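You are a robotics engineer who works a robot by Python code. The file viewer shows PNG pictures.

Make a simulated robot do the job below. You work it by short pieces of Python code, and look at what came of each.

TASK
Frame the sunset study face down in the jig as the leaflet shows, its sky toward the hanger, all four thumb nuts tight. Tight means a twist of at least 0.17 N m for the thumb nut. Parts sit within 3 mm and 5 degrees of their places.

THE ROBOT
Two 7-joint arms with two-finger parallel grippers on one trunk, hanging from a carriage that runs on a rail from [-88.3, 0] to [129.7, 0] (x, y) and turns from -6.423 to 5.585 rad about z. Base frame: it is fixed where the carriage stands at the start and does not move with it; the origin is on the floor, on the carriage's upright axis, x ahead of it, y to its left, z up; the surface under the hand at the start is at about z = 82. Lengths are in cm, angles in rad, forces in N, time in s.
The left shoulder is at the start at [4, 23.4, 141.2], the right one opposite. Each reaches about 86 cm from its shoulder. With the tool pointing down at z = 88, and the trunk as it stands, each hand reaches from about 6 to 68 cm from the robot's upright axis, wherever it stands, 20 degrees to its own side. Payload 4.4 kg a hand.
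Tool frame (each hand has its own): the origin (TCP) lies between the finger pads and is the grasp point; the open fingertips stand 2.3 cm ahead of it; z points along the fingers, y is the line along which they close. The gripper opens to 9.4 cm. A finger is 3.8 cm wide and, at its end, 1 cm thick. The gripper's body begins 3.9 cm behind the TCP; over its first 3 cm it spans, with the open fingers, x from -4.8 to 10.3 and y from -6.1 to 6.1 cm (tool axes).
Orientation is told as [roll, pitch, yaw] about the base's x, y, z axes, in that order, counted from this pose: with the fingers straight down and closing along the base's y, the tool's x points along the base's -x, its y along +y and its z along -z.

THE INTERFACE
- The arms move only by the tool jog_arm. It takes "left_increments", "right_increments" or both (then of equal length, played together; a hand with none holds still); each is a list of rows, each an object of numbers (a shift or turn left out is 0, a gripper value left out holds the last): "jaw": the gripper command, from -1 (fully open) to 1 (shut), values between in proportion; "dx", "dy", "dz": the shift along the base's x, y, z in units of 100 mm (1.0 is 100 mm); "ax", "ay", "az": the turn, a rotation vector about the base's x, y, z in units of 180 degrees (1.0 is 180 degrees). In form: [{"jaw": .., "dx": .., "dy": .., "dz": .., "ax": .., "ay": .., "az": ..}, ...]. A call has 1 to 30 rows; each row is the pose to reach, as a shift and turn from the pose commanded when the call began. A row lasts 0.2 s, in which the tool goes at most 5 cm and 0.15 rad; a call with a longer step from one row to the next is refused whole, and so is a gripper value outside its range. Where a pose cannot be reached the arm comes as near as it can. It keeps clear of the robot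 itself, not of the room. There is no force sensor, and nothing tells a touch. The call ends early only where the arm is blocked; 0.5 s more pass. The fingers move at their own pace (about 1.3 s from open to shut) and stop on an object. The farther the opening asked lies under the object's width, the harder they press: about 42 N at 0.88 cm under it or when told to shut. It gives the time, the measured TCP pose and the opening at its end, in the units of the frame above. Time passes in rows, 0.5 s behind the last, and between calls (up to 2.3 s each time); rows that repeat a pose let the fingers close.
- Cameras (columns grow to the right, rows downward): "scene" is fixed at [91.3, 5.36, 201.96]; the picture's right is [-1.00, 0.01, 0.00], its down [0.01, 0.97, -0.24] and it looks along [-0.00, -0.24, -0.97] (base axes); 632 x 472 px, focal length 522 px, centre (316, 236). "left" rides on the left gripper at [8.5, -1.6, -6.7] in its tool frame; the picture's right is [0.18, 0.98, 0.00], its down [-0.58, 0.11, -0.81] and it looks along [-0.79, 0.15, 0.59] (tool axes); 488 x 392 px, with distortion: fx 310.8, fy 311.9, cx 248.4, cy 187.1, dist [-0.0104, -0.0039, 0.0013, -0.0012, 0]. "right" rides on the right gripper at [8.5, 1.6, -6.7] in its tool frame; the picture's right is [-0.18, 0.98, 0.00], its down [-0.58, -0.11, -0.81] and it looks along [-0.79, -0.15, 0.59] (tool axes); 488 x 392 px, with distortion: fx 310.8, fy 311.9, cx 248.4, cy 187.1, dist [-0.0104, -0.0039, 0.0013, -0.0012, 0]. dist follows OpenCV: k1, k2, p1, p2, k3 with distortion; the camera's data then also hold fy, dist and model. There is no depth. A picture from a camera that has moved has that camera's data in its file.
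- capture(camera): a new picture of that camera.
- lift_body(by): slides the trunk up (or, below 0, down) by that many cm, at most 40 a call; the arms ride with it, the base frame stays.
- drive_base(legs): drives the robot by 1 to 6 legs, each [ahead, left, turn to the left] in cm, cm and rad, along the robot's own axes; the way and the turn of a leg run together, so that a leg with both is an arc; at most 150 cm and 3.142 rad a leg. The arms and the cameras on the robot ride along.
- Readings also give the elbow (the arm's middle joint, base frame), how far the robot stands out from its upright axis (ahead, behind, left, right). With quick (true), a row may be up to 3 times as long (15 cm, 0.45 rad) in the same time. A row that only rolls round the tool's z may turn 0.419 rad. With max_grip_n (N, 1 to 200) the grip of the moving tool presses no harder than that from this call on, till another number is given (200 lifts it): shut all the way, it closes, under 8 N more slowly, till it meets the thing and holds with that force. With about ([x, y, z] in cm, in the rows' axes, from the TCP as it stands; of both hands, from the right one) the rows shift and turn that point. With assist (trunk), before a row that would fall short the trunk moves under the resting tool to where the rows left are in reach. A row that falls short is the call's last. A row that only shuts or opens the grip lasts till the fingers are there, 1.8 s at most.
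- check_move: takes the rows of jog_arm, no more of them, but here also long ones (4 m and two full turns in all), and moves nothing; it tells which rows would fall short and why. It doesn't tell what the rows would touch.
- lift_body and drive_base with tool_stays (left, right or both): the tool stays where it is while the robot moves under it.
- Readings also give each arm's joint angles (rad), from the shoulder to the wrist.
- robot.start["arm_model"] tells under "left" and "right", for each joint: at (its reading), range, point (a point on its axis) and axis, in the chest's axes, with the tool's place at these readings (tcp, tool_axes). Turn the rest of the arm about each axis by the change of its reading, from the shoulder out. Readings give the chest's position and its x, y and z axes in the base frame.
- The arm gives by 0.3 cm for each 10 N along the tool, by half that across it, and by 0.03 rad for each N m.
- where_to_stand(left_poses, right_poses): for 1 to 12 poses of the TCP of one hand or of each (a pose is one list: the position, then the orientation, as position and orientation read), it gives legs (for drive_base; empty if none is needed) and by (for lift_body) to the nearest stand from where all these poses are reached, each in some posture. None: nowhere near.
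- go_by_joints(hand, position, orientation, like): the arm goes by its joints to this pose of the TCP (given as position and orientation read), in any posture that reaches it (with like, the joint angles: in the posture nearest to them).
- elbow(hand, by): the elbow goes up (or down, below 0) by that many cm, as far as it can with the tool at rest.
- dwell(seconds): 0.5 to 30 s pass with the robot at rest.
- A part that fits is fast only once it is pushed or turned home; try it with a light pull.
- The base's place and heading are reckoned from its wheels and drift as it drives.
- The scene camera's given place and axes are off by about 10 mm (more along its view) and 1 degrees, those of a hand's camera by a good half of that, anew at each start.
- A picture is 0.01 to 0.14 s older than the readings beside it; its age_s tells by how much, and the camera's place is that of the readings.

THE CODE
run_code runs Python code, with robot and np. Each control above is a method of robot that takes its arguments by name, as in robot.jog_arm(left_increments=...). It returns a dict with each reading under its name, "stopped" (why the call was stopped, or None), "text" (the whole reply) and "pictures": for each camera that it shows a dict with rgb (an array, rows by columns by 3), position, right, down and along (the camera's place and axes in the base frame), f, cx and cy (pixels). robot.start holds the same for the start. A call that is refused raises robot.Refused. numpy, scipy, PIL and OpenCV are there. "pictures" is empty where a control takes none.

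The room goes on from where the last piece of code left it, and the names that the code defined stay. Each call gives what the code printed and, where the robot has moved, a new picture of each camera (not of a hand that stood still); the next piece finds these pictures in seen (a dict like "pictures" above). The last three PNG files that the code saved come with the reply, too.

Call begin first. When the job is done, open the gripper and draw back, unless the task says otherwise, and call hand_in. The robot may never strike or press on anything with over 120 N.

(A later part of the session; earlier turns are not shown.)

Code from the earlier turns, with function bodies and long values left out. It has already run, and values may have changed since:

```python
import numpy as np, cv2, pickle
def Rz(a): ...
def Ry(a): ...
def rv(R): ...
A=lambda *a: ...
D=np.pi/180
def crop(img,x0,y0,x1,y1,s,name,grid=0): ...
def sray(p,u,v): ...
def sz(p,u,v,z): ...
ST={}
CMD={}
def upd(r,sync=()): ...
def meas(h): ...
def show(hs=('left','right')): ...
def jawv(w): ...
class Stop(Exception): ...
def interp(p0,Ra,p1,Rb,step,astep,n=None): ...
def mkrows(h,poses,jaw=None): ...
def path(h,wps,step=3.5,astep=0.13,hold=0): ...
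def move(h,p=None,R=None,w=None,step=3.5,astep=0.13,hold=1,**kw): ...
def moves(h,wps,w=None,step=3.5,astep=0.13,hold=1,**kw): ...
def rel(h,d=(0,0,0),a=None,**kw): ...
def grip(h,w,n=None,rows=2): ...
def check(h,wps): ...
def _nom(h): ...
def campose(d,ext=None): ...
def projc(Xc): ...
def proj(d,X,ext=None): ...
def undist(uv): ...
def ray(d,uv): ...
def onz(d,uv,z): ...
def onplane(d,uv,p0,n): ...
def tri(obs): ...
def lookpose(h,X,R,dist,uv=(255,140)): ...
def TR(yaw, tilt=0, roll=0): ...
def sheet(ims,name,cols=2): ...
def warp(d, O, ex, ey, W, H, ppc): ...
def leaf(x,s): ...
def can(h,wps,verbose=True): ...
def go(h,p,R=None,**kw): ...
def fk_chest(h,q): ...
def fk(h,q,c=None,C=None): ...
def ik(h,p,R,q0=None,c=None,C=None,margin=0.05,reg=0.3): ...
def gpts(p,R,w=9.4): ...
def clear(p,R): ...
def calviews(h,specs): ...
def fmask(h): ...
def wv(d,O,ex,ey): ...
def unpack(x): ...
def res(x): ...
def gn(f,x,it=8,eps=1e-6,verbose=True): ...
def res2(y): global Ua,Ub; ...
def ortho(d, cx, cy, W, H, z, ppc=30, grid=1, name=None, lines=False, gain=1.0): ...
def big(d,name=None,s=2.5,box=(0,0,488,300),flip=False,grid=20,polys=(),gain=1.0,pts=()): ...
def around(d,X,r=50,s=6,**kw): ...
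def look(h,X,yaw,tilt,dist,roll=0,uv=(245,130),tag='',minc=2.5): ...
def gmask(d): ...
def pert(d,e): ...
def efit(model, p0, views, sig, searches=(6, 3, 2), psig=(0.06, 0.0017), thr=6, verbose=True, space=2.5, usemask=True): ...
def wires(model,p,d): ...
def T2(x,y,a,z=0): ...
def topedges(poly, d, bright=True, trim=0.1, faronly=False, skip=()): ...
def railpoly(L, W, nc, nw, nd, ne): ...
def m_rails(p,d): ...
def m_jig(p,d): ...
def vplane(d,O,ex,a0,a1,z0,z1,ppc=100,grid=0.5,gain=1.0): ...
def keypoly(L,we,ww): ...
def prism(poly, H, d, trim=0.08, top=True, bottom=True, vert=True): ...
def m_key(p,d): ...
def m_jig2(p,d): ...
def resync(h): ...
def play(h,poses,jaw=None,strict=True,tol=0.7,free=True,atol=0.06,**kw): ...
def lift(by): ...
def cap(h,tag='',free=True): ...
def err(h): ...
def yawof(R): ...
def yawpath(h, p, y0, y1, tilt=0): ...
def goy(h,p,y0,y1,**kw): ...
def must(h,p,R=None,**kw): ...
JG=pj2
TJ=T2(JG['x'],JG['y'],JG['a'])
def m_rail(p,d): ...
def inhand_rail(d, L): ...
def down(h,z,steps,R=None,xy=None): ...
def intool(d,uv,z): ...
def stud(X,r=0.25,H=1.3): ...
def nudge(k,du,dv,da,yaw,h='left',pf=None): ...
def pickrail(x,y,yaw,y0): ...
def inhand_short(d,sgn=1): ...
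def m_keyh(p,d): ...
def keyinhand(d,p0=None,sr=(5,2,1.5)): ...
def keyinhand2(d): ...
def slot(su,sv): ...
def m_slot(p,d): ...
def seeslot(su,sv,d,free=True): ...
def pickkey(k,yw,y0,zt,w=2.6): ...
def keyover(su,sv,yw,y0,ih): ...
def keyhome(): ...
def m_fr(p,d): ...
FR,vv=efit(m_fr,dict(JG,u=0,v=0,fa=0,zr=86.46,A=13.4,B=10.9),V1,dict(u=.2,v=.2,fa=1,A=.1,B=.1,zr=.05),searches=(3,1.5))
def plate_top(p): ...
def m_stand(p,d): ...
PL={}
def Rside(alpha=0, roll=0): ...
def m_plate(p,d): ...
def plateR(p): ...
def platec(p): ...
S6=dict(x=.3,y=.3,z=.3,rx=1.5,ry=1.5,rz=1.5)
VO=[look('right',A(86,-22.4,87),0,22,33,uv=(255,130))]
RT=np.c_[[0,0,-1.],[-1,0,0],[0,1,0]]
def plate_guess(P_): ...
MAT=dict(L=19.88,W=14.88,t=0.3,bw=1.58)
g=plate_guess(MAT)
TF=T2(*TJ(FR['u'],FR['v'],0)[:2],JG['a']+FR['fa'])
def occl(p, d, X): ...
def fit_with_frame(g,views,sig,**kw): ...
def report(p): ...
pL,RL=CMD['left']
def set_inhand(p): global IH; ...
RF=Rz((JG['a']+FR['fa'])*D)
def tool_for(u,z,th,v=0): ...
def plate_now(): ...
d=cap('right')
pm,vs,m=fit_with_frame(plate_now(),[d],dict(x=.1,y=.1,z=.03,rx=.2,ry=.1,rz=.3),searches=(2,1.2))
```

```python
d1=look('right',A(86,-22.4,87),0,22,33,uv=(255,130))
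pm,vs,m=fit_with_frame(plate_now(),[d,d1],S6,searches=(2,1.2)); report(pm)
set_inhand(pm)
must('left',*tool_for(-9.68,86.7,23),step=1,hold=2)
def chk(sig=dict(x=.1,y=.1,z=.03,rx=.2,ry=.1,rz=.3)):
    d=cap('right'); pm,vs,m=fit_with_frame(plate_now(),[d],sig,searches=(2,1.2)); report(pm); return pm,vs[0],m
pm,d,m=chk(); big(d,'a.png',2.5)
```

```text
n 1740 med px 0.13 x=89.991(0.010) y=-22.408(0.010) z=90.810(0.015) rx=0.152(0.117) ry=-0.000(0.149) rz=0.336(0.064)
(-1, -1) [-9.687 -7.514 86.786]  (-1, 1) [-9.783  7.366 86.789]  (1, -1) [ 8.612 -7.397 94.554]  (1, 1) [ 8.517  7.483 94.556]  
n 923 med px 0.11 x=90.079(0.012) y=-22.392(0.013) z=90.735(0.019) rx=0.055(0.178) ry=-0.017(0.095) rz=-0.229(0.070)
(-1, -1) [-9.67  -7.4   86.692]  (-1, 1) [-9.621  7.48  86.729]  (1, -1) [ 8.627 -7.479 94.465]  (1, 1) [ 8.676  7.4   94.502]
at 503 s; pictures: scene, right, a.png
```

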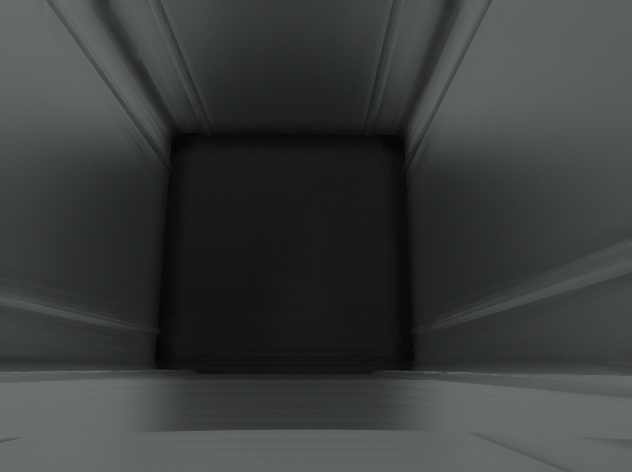

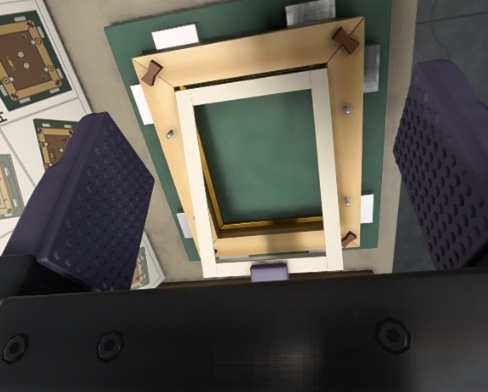

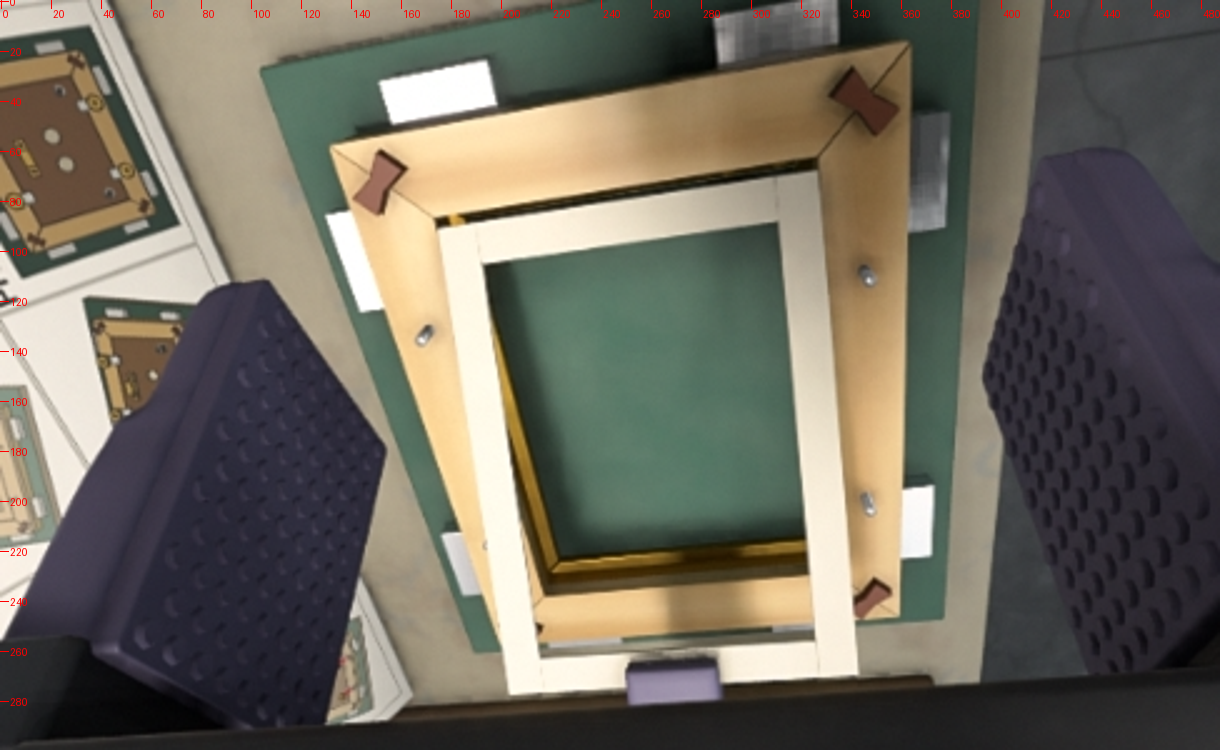

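```python
must('left',*tool_for(-9.72,85.0,23),step=0.6,hold=2,free=False); pm,d,m=chk(); print(err('left'))
must('left',*tool_for(-9.96,84.8,23),step=0.3,hold=2,free=False); pm,d,m=chk()
must('left',*tool_for(-9.96,84.45,23),step=0.3,hold=2,free=False); pm,d,m=chk(); print(err('left')); big(d,'a.png',2.5); show(('left',))
```

```text
n 915 med px 0.14 x=90.030(0.014) y=-22.395(0.012) z=89.055(0.019) rx=0.049(0.176) ry=0.012(0.095) rz=-0.182(0.076)
(-1, -1) [-9.715 -7.41  85.02 ]  (-1, 1) [-9.677  7.469 85.05 ]  (1, -1) [ 8.586 -7.474 92.783]  (1, 1) [ 8.625  7.406 92.814]  
(array([ 0.081, -0.05 , -0.011]), array([-0.187, -0.218, -0.034]))
n 914 med px 0.13 x=89.812(0.014) y=-22.398(0.012) z=88.814(0.020) rx=-0.021(0.179) ry=0.017(0.095) rz=-0.151(0.077)
(-1, -1) [-9.934 -7.42  84.789]  (-1, 1) [-9.896  7.46  84.799]  (1, -1) [ 8.368 -7.472 92.552]  (1, 1) [ 8.406  7.408 92.562]  
n 864 med px 0.12 x=89.773(0.015) y=-22.410(0.012) z=88.504(0.020) rx=-0.059(0.180) ry=0.037(0.096) rz=-0.089(0.079)
(-1, -1) [-9.968 -7.443 84.49 ]  (-1, 1) [-9.941  7.437 84.485]  (1, -1) [ 8.336 -7.473 92.246]  (1, 1) [ 8.363  7.407 92.241]  
(array([ 0.071, -0.021,  0.029]), array([-0.129,  0.011, -0.033]))
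left p [100.25 -22.62  92.47] o(deg) [67.838 -0.401 89.782] w 0.17 err [ 0.071 -0.021  0.029] [-0.129  0.011 -0.033] q [0.354, 0.784, -1.529, 1.724, 2.545, -0.325, 2.492] elb [139.71, -13.79, 118.24]
base [91.91, -0.32, -1.561] chest [91.89, -0.01, 145.35] t 505.5
at 506 s; pictures: scene, left, a.png
```

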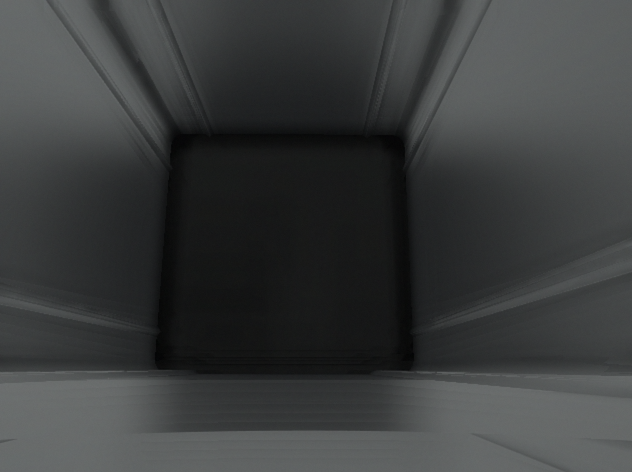

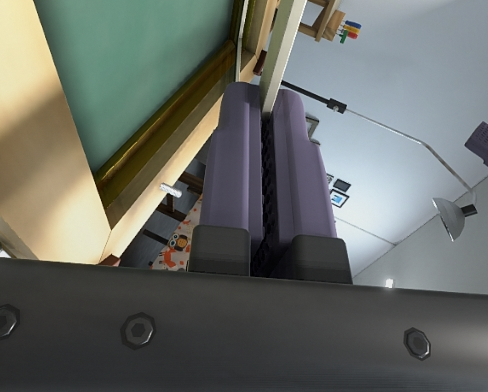

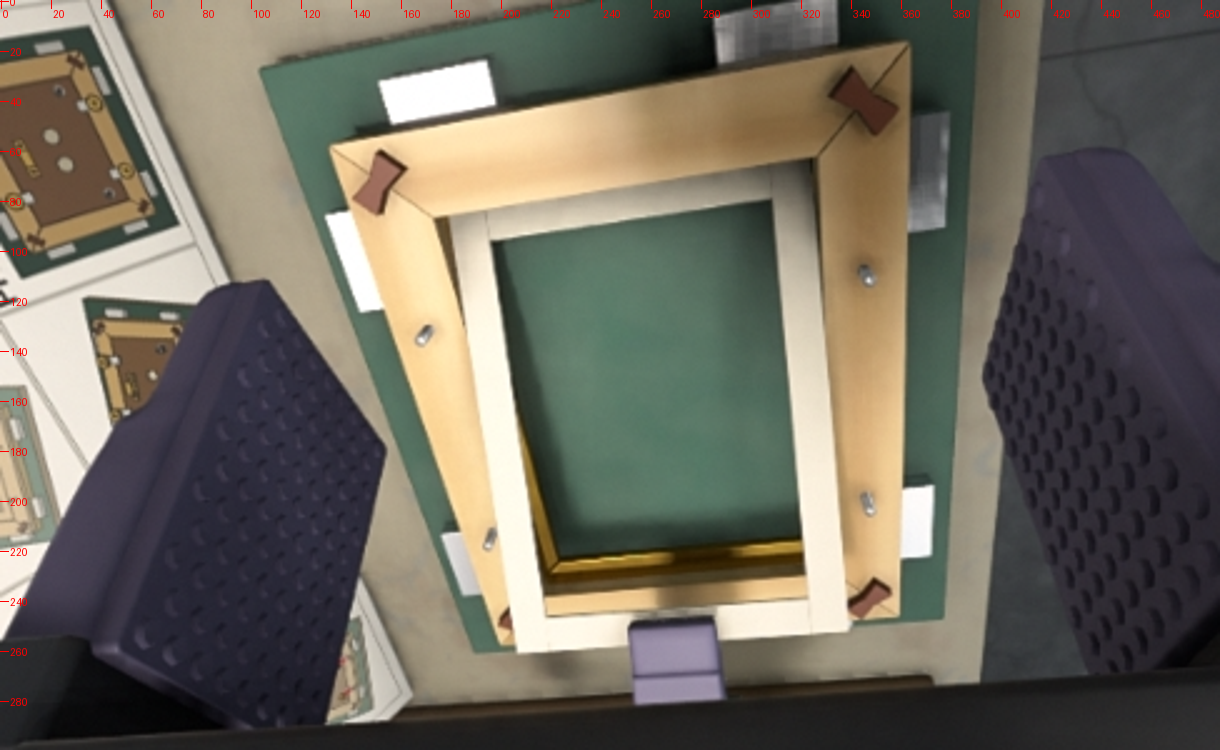

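```python
def lay_setup(u0,z0,th0):
    global LY_
    p=IH[2]; pL,RL=CMD['left']; E=TF(u0+p['L']*np.cos(th0*D),0,z0+p['L']*np.sin(th0*D))
    LY_=dict(u0=u0,z0=z0,L=p['L'],R=RL.copy(),a0=th0,Et=(E-pL)@RL,t=p['t']); print('edge in tool',LY_['Et'])
def lay_pose(th,al,w):
    R=RF@Ry(-(al-LY_['a0'])*D)@RF.T@LY_['R']; E=TF(LY_['u0']+LY_['L']*np.cos(th*D),0,LY_['z0']+LY_['L']*np.sin(th*D))
    return E-R@(LY_['Et']-A(0,(w-LY_['t'])/2,0)),R
lay_setup(-9.96,84.46,23)
print(grip('left',3.0,rows=3)); d0=cap('right')
th1=23-np.degrees(1.35/19.88)
poses=[lay_pose(th1+(11.5-th1)*s,23+22*s,3.0) for s in np.linspace(0,1,16)]
play('left',poses+[poses[-1]]*2,free=False); print(err('left')); show(('left',))
d=cap('right'); sheet([big(d0,s=2),big(d,s=2)],'a.png')
```

```text
edge in tool [-0.177  0.256  1.198]
2.98
(array([ 0.018,  0.031, -0.011]), array([-0.16 ,  0.01 , -0.004]))
left p [100.27 -22.58  90.03] o(deg) [45.837 -0.344 90.012] w 2.98 err [ 0.018  0.031 -0.011] [-0.16   0.01  -0.004] q [0.89, 0.62, -2.253, 1.822, 2.637, 0.209, 2.745] elb [134.97, -27.16, 123.5]
base [91.91, -0.32, -1.561] chest [91.88, -0.01, 145.35] t 510.6
at 511 s; pictures: scene, left, a.png
```

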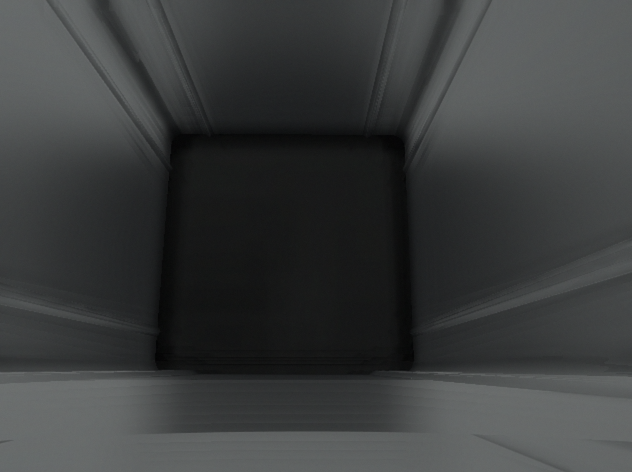

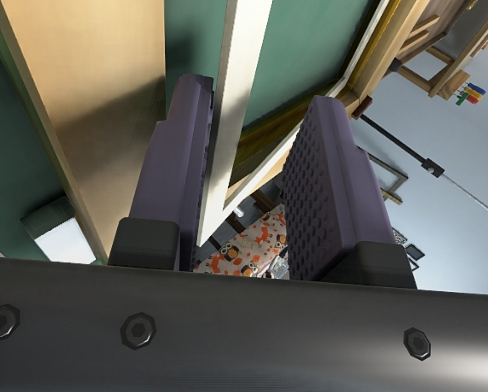

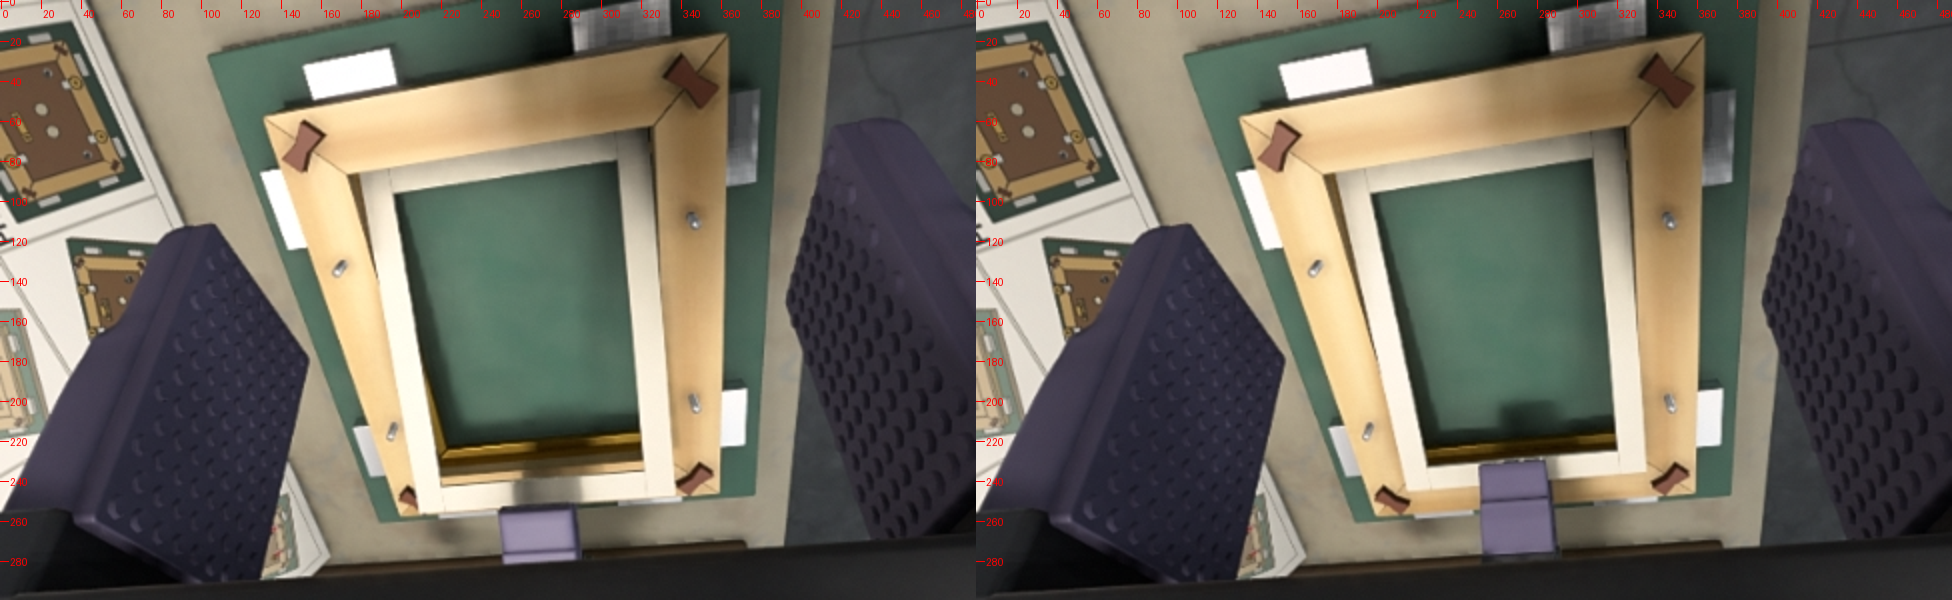

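```python
def plate_at(u,z,th,P_):
    Rm=RF@Ry(-th*D); c=TF(u,0,z)-Rm@A(-P_['L']/2,0,-P_['t']/2); return dict(P_,R0=Rm,x=c[0],y=c[1],z=c[2],rx=0,ry=0,rz=0)
move('left',*lay_pose(10.6,45,3.0),hold=2,free=False); print(err('left'))
d=cap('right'); pm,vs,m=fit_with_frame(plate_at(-9.96,84.46,10.2,MAT),[d],dict(x=.1,y=.1,z=.2,rx=.2,ry=1,rz=.5),searches=(3,2,1.2)); report(pm)
tz=CMD['left'][1][:,2]; p0_=CMD['left'][0].copy()
moves('left',[(p0_-tz*0.7,None),(p0_-tz*0.7+A(1.2,0,0.3),None)],step=0.25,hold=2,free=False)
d=cap('right'); pm,vs,m=fit_with_frame(plate_at(-9.96,84.46,0,MAT),[d],dict(x=.1,y=.1,z=.2,rx=.5,ry=1,rz=.5),searches=(3,2,1.2)); report(pm); big(d,'a.png',2.5)
```

```text
(array([-0.122,  0.061, -0.065]), array([-0.16 ,  0.01 , -0.004]))
n 958 med px 0.12 x=90.338(0.017) y=-22.371(0.011) z=86.439(0.035) rx=-0.004(0.177) ry=0.808(0.213) rz=0.100(0.081)
(-1, -1) [-10.066  -7.435  84.671]  (-1, 1) [-10.091   7.445  84.666]  (1, -1) [ 9.548 -7.401 87.916]  (1, 1) [ 9.522  7.479 87.91 ]  
n 1053 med px 0.12 x=90.488(0.019) y=-22.363(0.011) z=84.838(0.040) rx=-0.052(0.288) ry=0.102(0.175) rz=0.020(0.089)
(-1, -1) [-10.084  -7.413  84.712]  (-1, 1) [-10.09    7.467  84.699]  (1, -1) [ 9.795 -7.406 84.677]  (1, 1) [ 9.79   7.474 84.663]
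at 513 s; pictures: scene, left, a.png
```

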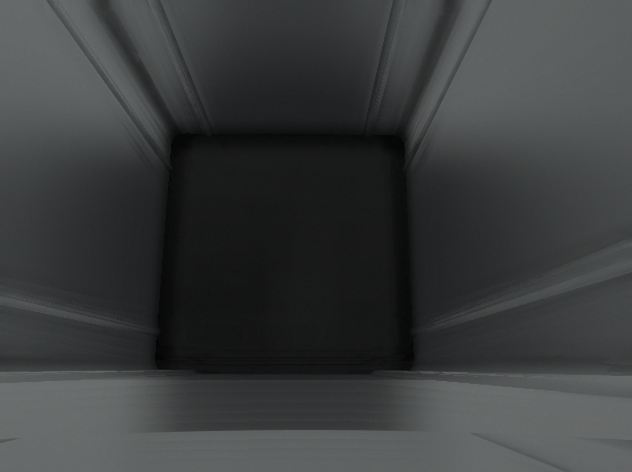

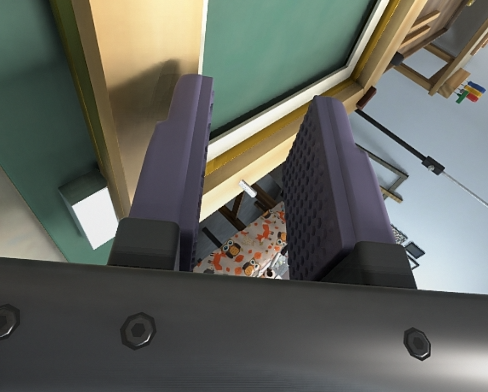

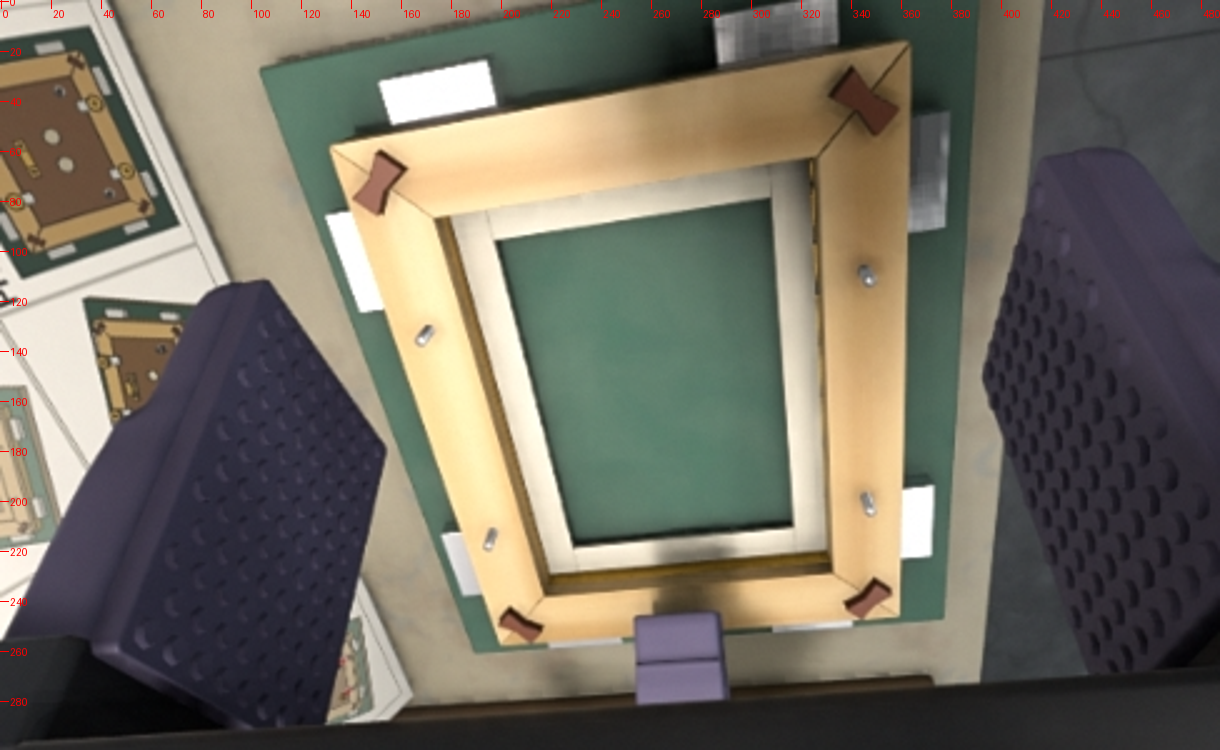

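```python
rel('left',(5,0,5)); moves('left',[(A(110,-23,101),Rside(30,45)),(A(112,-24,102),Rside(35,0))]); must('left',A(114,-25,103),TR(-10)); goy('left',A(116,-26,103),-10,-180,w=9.4)
show(('left',))
must('right',A(68,-27,105),TR(0),w=3.4); c_=PL['canv']
must('right',A(c_['x'],c_['y'],104),TR(-0.05)); must('right',A(c_['x'],c_['y'],100.6),TR(-0.05),hold=2)
d=cap('right'); p_,vs=efit(m_stand,c_,[d],dict(y=.2,a=.5,x=.1,z=.05),searches=(5,2,1.5))
big(vs[0],'a.png',2.5,polys=wires(m_stand,p_,vs[0])); print(vs[0]['t']); show(('right',))
def Rflat(al): return Ry(-(90-al)*D)@TR(90)
print(Rflat(0))
print(can('right',[(A(53,-37,108),TR(0)),(A(78,-27,108),TR(0)),(A(80,-25,108),TR(90)),(A(82,-22,103),Rflat(45)),(A(84,-22,98),Rflat(0))]))
```

```text
left p [115.86 -25.96 103.01] o(deg) [ -0.057  -0.229 179.737] w 9.38 err [-0.14  0.04  0.01] [ 0.058  0.229 -0.263] q [1.206, 0.953, -2.173, 2.307, 0.735, -1.122, 0.044] elb [144.26, -25.42, 135.2]
base [91.91, -0.32, -1.561] chest [91.84, -0.02, 145.37] t 525.9
n 37 med px 0.04 x=53.202(0.087) y=-37.951(0.059) z=97.517(0.043) a=-0.000(0.130)
[ 53.124 -37.816 100.599]
right p [ 53.07 -37.82 100.65] o(deg) [-0.229 -0.057  0.344] w 3.42 err [-0.106  0.012  0.05 ] [-0.229 -0.058  0.394] q [1.302, 1.148, -2.122, 1.88, 1.136, -0.867, -0.644] elb [35.42, -20.85, 138.63]
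base [91.9, -0.32, -1.563] chest [91.85, 0.04, 144.95] t 530.1
[[-0. -0.  1.]
 [-1.  0.  0.]
 [-0. -1. -0.]]
True
at 530 s; pictures: scene, right, left, a.png
```

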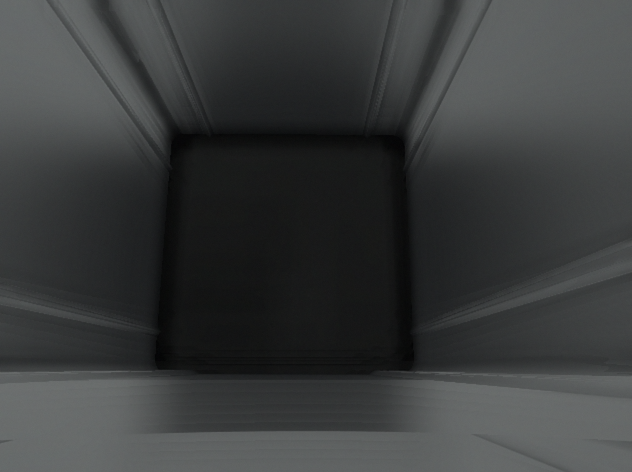

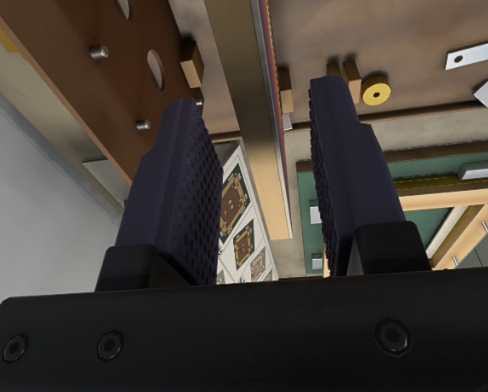

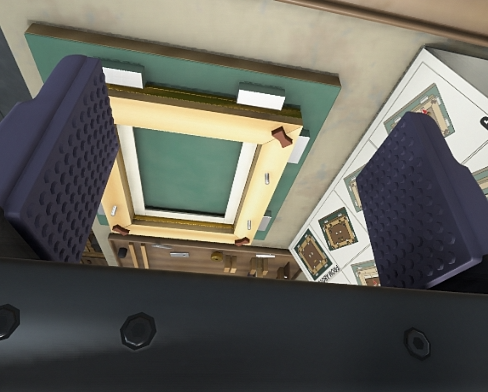

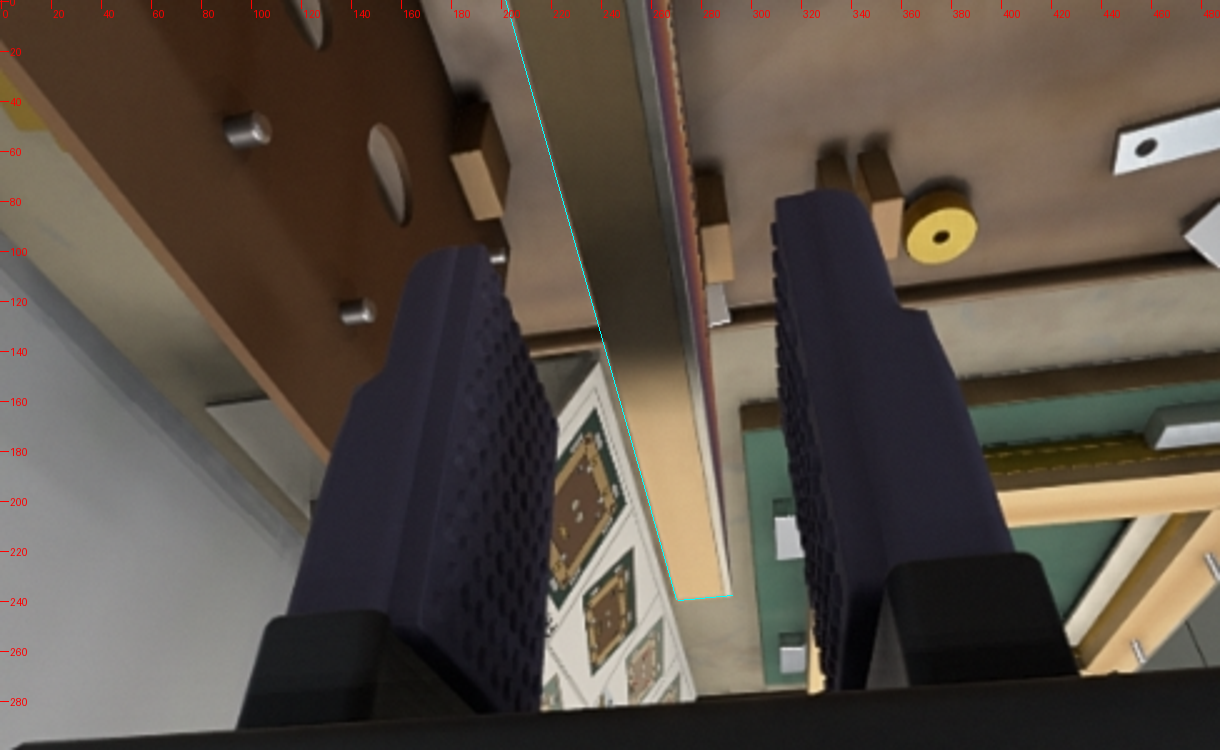

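```python
rel('right',(0.05,-0.12,0),(0,0,-0.25*D)); must('right',A(*CMD['right'][0][:2],98.25),step=1,hold=2)
print(grip('right',0,n=40),err('right'))
rel('right',(0,0,3.5),step=1,free=False); print(err('right'))
must('right',A(53.2,-37.9,107.5),step=2); must('right',A(56,-30,107.5),TR(0),step=2.5)
moves('right',[(A(78,-27,108),TR(0)),(A(80,-25,108),TR(90))],step=2.5,astep=0.11)
moves('right',[(A(82,-22,104),Rflat(45)),(A(84,-22,97),Rflat(0))],astep=0.08,hold=3); show()
```

```text
1.06 (array([-0.016, -0.118,  0.07 ]), array([-0.173, -0.171,  0.071]))
(array([ 0.054, -0.118,  0.01 ]), array([-0.173, -0.171,  0.071]))
left p [115.89 -25.98 103.04] o(deg) [ -0.057  -0.229 179.851] w 9.38 err [-0.11  0.02  0.04] [ 0.058  0.229 -0.149] q [1.206, 0.953, -2.173, 2.307, 0.737, -1.121, 0.045] elb [144.39, -25.52, 135.56]
right p [ 84.07 -21.9   96.92] o(deg) [-90.012   0.229  89.954] w 1.06 err [ 0.07  0.1  -0.08] [-0.229 -0.012 -0.046] q [0.405, 0.78, -1.646, 1.676, 0.099, 0.677, -1.299] elb [44.32, -15.63, 119.02]
base [91.91, -0.32, -1.561] chest [91.87, -0.04, 145.46] t 546.7
at 547 s; pictures: scene, right
```

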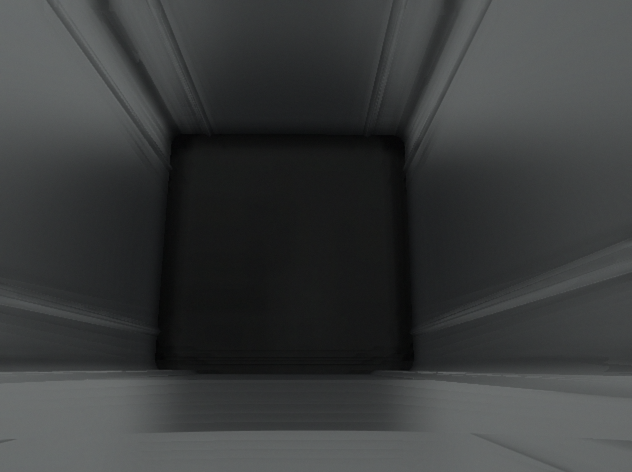

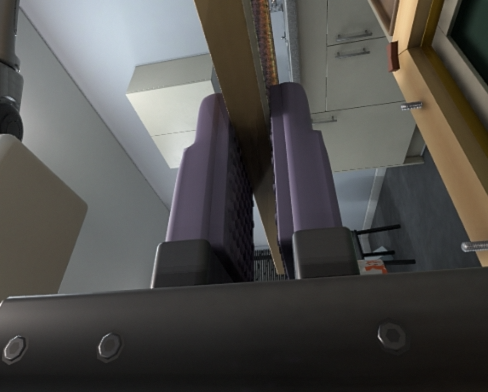

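```python
cc=A(92.2,-22,97.7)
must('left',A(106,-26,107),TR(-180,10))
VC_=[look('left',cc,-180,22,27,uv=(245,125)),look('left',cc,-140,15,27,uv=(245,125))]
CANV=dict(L=19.9,W=14.9,t=1.4,bw=2.0,br=1.8)
def m_canv(p,d):
    Rm=plateR(p); c=platec(p); L,W,t=p['L']/2,p['W']/2,p['t']/2; T=lambda *q:c+Rm@A(*q)
    out=topedges([T(-L,-W,t),T(L,-W,t),T(L,W,t),T(-L,W,t)],d,bright=None,trim=0.2)
    L2,W2,b=L-p['bw'],W-p['bw'],p['br']/2
    for x0,x1 in((-L2,-b),(b,L2)):
        out+=topedges([T(x0,-W2,t),T(x1,-W2,t),T(x1,W2,t),T(x0,W2,t)],d,bright=False,trim=0.2)
    return out
pc,vs=efit(m_canv,dict(CANV,R0=Rz(-90*D),x=92.2,y=-22,z=97,rx=0,ry=0,rz=0),[d for d in VC_ if d],dict(S6,L=.1,W=.1,bw=.2,br=.2),searches=(6,3,1.5))
sheet([big(d,s=2,polys=wires(m_canv,pc,d)) for d in vs],'a.png')
```

```text
n 783 med px 0.11 L=19.876(0.072) W=14.923(0.055) bw=1.969(0.009) br=1.551(0.013) x=92.360(0.056) y=-21.928(0.052) z=97.004(0.098) rx=-0.278(0.178) ry=-0.278(0.123) rz=-0.141(0.081)
at 551 s; pictures: scene, left, a.png
```

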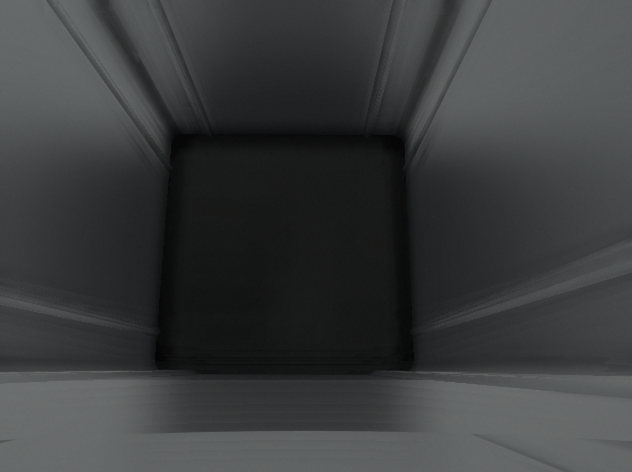

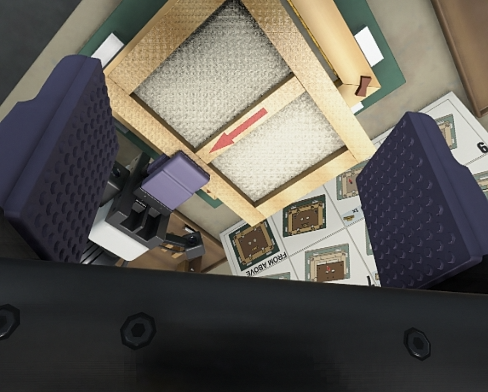

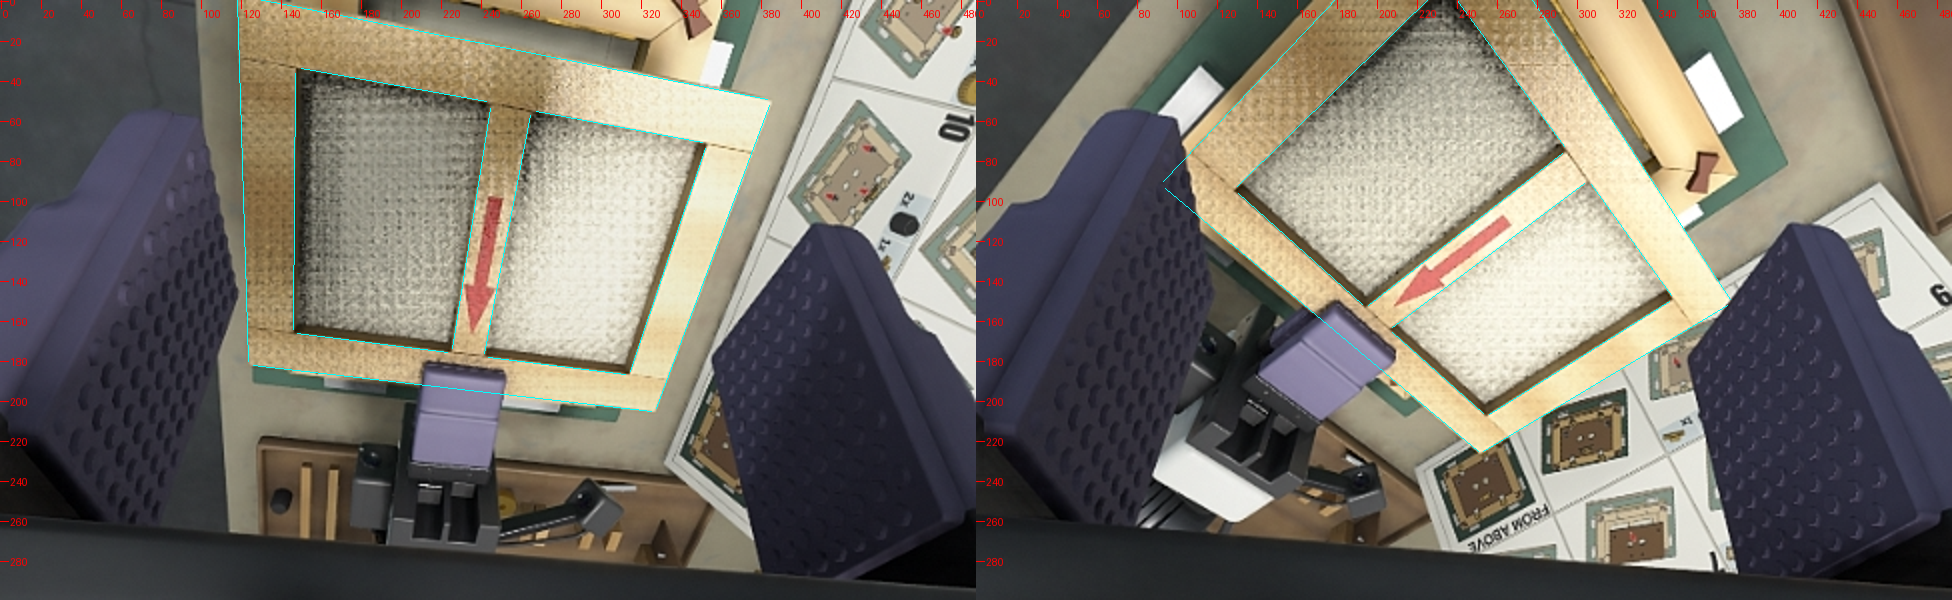

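```python
must('left',A(92.36,-21.93,105),TR(-180.1),w=3.6)
must('left',A(92.36,-21.93,101),TR(-180.1),hold=2,step=2)
d=cap('left'); pc2,vs=efit(m_canv,pc,[d],dict(x=.1,y=.2,z=.1,rz=.5),searches=(5,2,1.5)); print(vs[0]['t'],CMD['left'][0])
off=platec(pc2)-vs[0]['t']; pt=CMD['left'][0]+off+A(0,0,0.7+2.3-0.95); print(pt)
must('left',pt,hold=2,step=1); print(err('left'),err('right'))
print(grip('left',0,n=40),err('left'),err('right'))
d1=cap('left'); sheet([big(vs[0],s=2,polys=wires(m_canv,pc2,vs[0])),big(d1,s=2)],'a.png')
```

```text
n 155 med px 0.26 x=92.398(0.054) y=-21.945(0.058) z=96.983(0.052) rz=-0.248(0.122)
[ 92.354 -21.877 100.983] [ 92.36 -21.93 101.  ]
[ 92.403 -21.998  99.05 ]
(array([ 0.097, -0.082, -0.06 ]), array([-0.058, -0.057, -0.392])) (array([ 0.08,  0.08, -0.05]), array([-0.229, -0.012, -0.046]))
1.51 (array([ 0.087, -0.082, -0.06 ]), array([-0.058, -0.057, -0.278])) (array([ 0.08,  0.09, -0.05]), array([-0.229, -0.012, -0.046]))
at 557 s; pictures: scene, left, a.png
```

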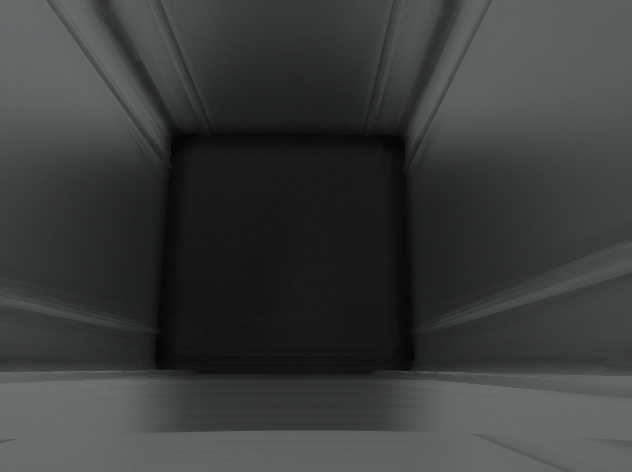

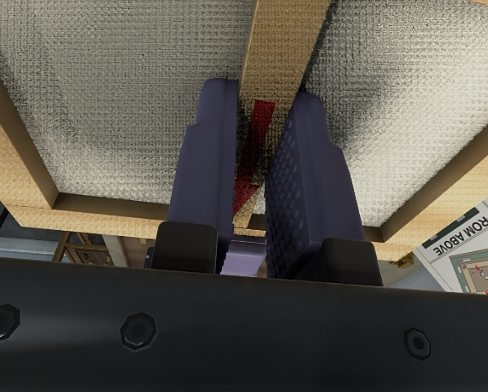

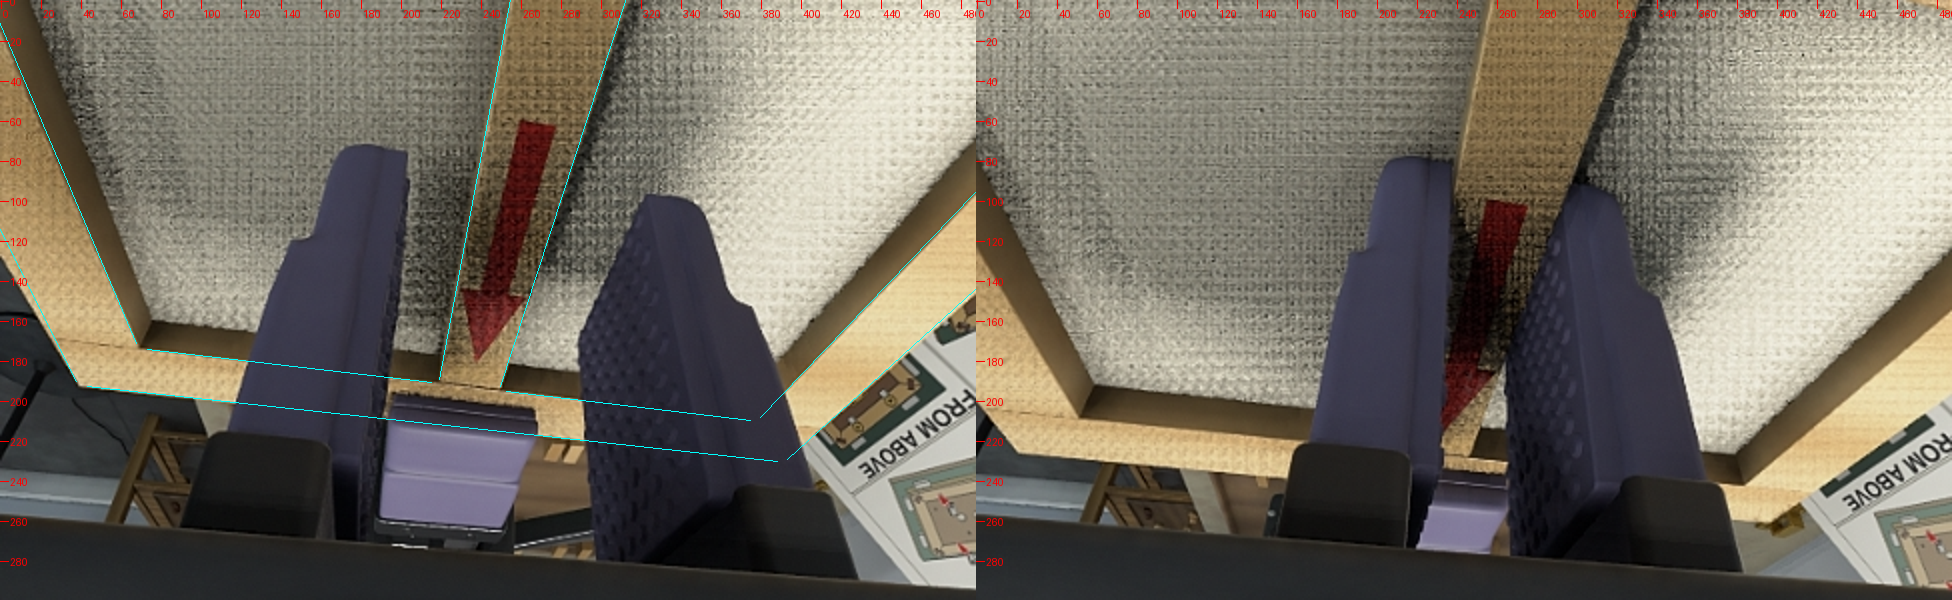

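```python
grip('right',3.8); rel('right',(-3,0,0),step=1.5); print(ST['left_grip_width'],err('left'))
rel('right',(-7,0,1))
moves('right',[(A(70,-23,102),Rflat(45)),(A(66,-25,104),TR(90)),(A(66,-24,104),TR(0))],w=9.4)
cf=TF(0,0,0)
goy('left',A(cf[0],cf[1],96),-180,-90,astep=0.1)
ZC=84.46+0.3+1.4+2.3-0.95
must('left',A(cf[0],cf[1],ZC+3.3),TR(-90),step=1.5,hold=2); dL=cap('left'); show()
```

```text
1.08 (array([ 0.107, -0.072, -0.09 ]), array([-0.058, -0.057, -0.392]))
left p [ 90.69 -22.44  90.71] o(deg) [  0.      0.286 -90.126] w 1.08 err [ 0.056 -0.046 -0.1  ] [ 0.286 -0.    -0.126] q [0.677, 0.25, -1.845, 1.772, 0.599, -1.372, 1.747] elb [121.66, -26.3, 116.14]
right p [ 65.98 -23.97 104.06] o(deg) [-0.057  0.229  0.286] w 9.38 err [-0.02  0.03  0.06] [-0.058  0.229  0.287] q [0.949, 1.108, -1.892, 2.382, 0.696, -1.239, -0.087] elb [36.69, -19.64, 133.08]
base [91.91, -0.32, -1.561] chest [91.88, 0.09, 145.34] t 570.9
at 571 s; pictures: scene, right, left
```

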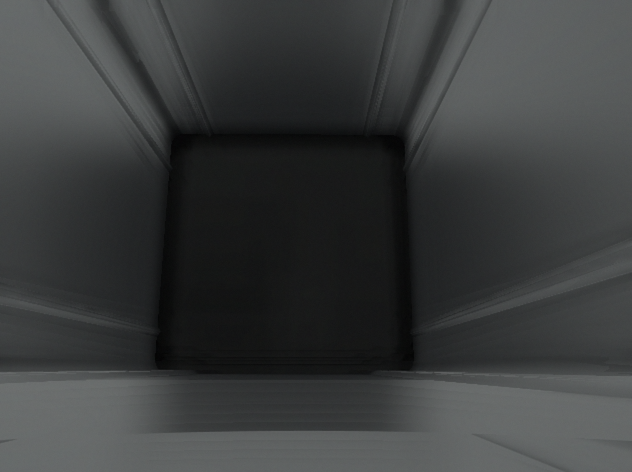

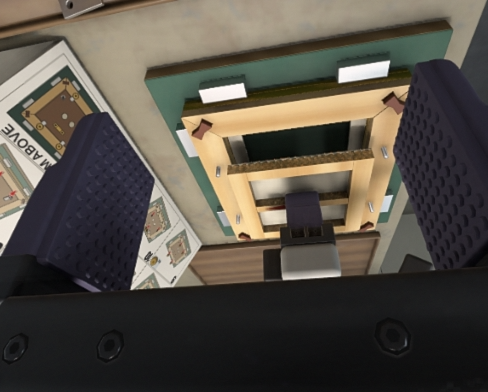

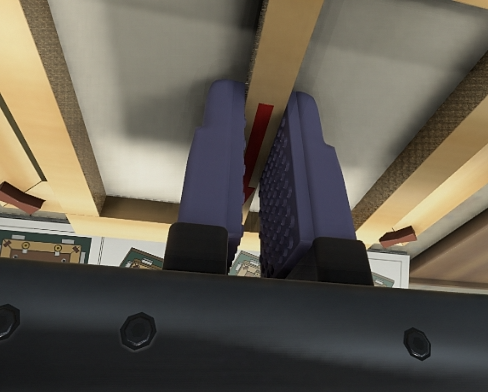

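```python
dR=cap('right'); dL=cap('left')
sheet([big(dL,s=2.5,gain=1.2),big(dR,s=5,box=(170,70,414,220),gain=1.2)],'a.png',1)
print(tri([(dL,(101,213)),(dR,(256,180))]))
```

```text
(array([ 84.826, -27.19 ,  89.486]), [6.2, 2.5])
at 571 s; pictures: a.png
```

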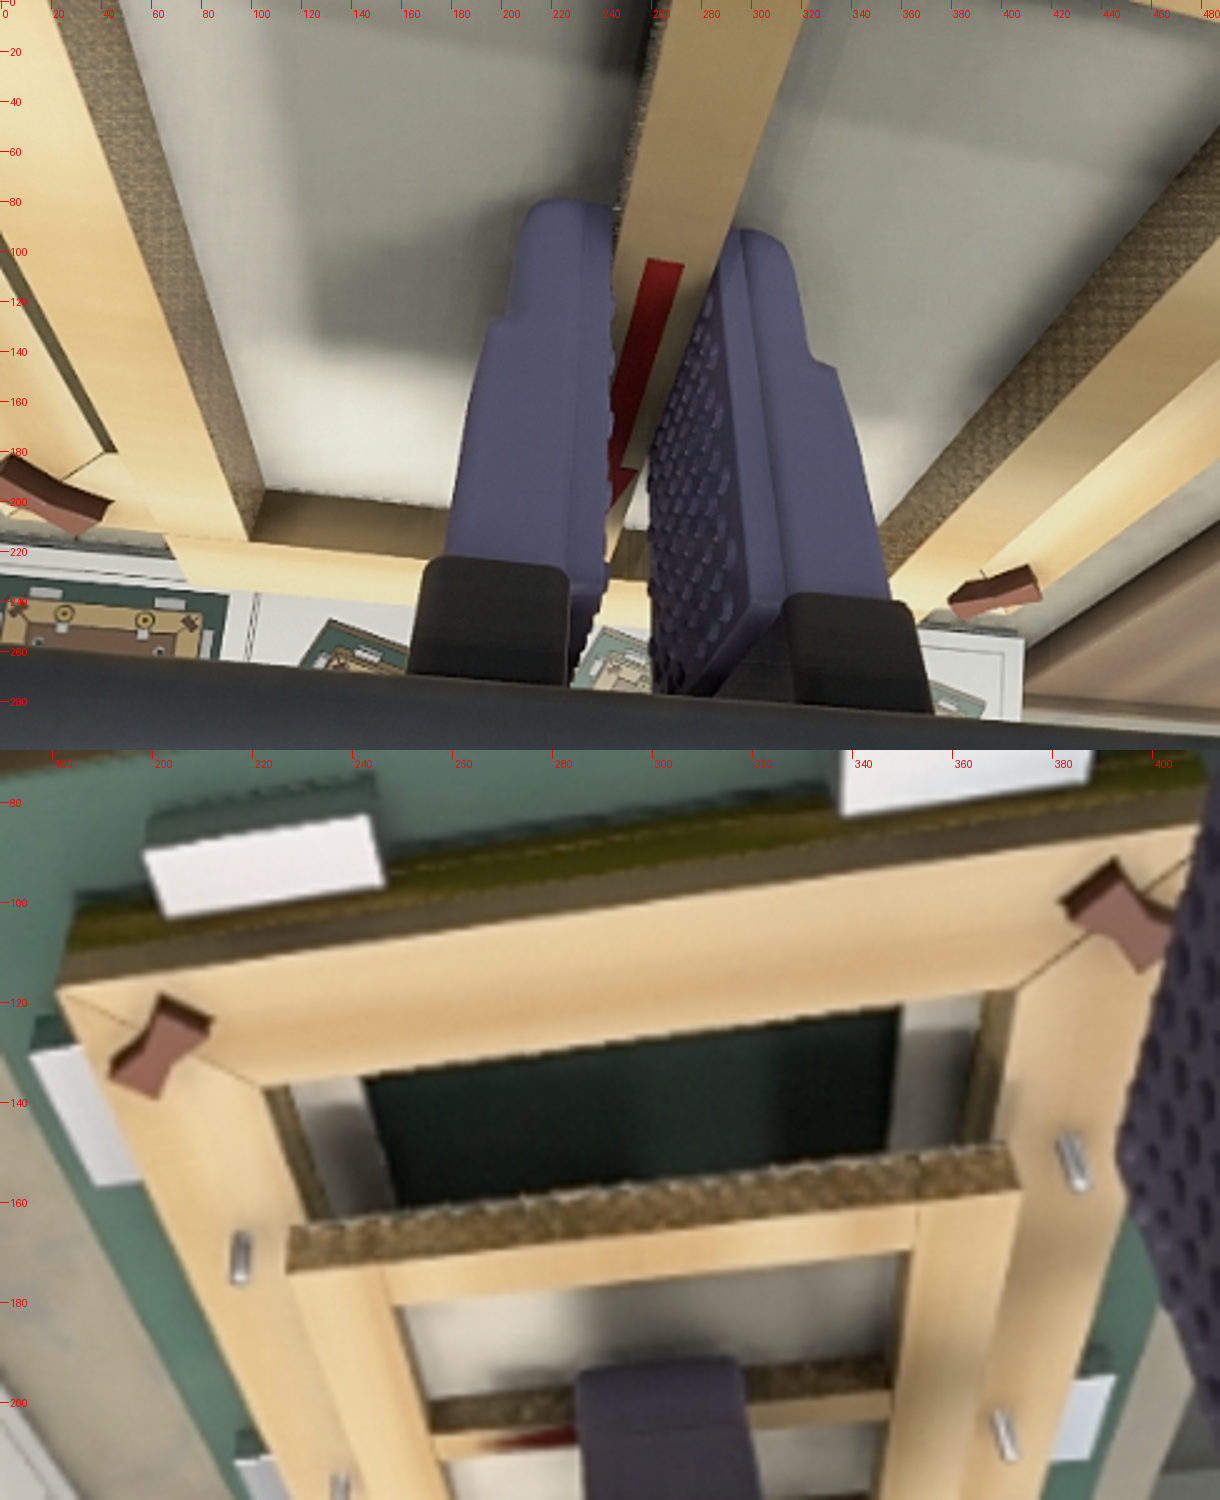

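```python
CANV=dict(L=19.9,W=14.9,t=1.4,bw=1.98,br=1.56)
pL,RL=CMD['left']
g=dict(CANV,R0=np.eye(3),x=pL[0],y=pL[1],z=pL[2]-2.05,rx=0,ry=0,rz=0)
sheet([big(dL,s=2,polys=wires(m_canv,g,dL)),big(dR,s=2,polys=wires(m_canv,g,dR))],'a.png')
print('inner far corner',tri([(dL,(99,216)),(dR,(247.5,180.5))]))
print('outer far corner',tri([(dL,(76,232)),(dR,(227,174))]))
for uv in((373.5,157),(352,169),(227,174),(247.5,180.5)): print(onz(dR,uv,pL[2]-1.35))
for uv in((99,216),(76,232),(20,0),(268,0),(321,0),(488,92),(400,205)): print(onz(dL,uv,pL[2]-1.35)-pL)
```

```text
inner far corner (array([ 84.631, -28.002,  89.38 ]), [1.7, 0.7])
outer far corner (array([ 83.176, -29.925,  89.345]), [1.4, 0.6])
[ 82.89  -15.093  89.46 ]
[ 84.413 -17.017  89.46 ]
[ 82.947 -29.834  89.46 ]
[ 84.424 -27.926  89.46 ]
[-5.953 -5.606 -1.35 ]
[-7.374 -7.431 -1.35 ]
[-5.884  3.619 -1.35 ]
[-0.581  4.599 -1.35 ]
[ 0.539  4.817 -1.35 ]
[ 5.918  3.487 -1.35 ]
[ 6.735 -2.132 -1.35 ]
at 571 s; pictures: a.png
```

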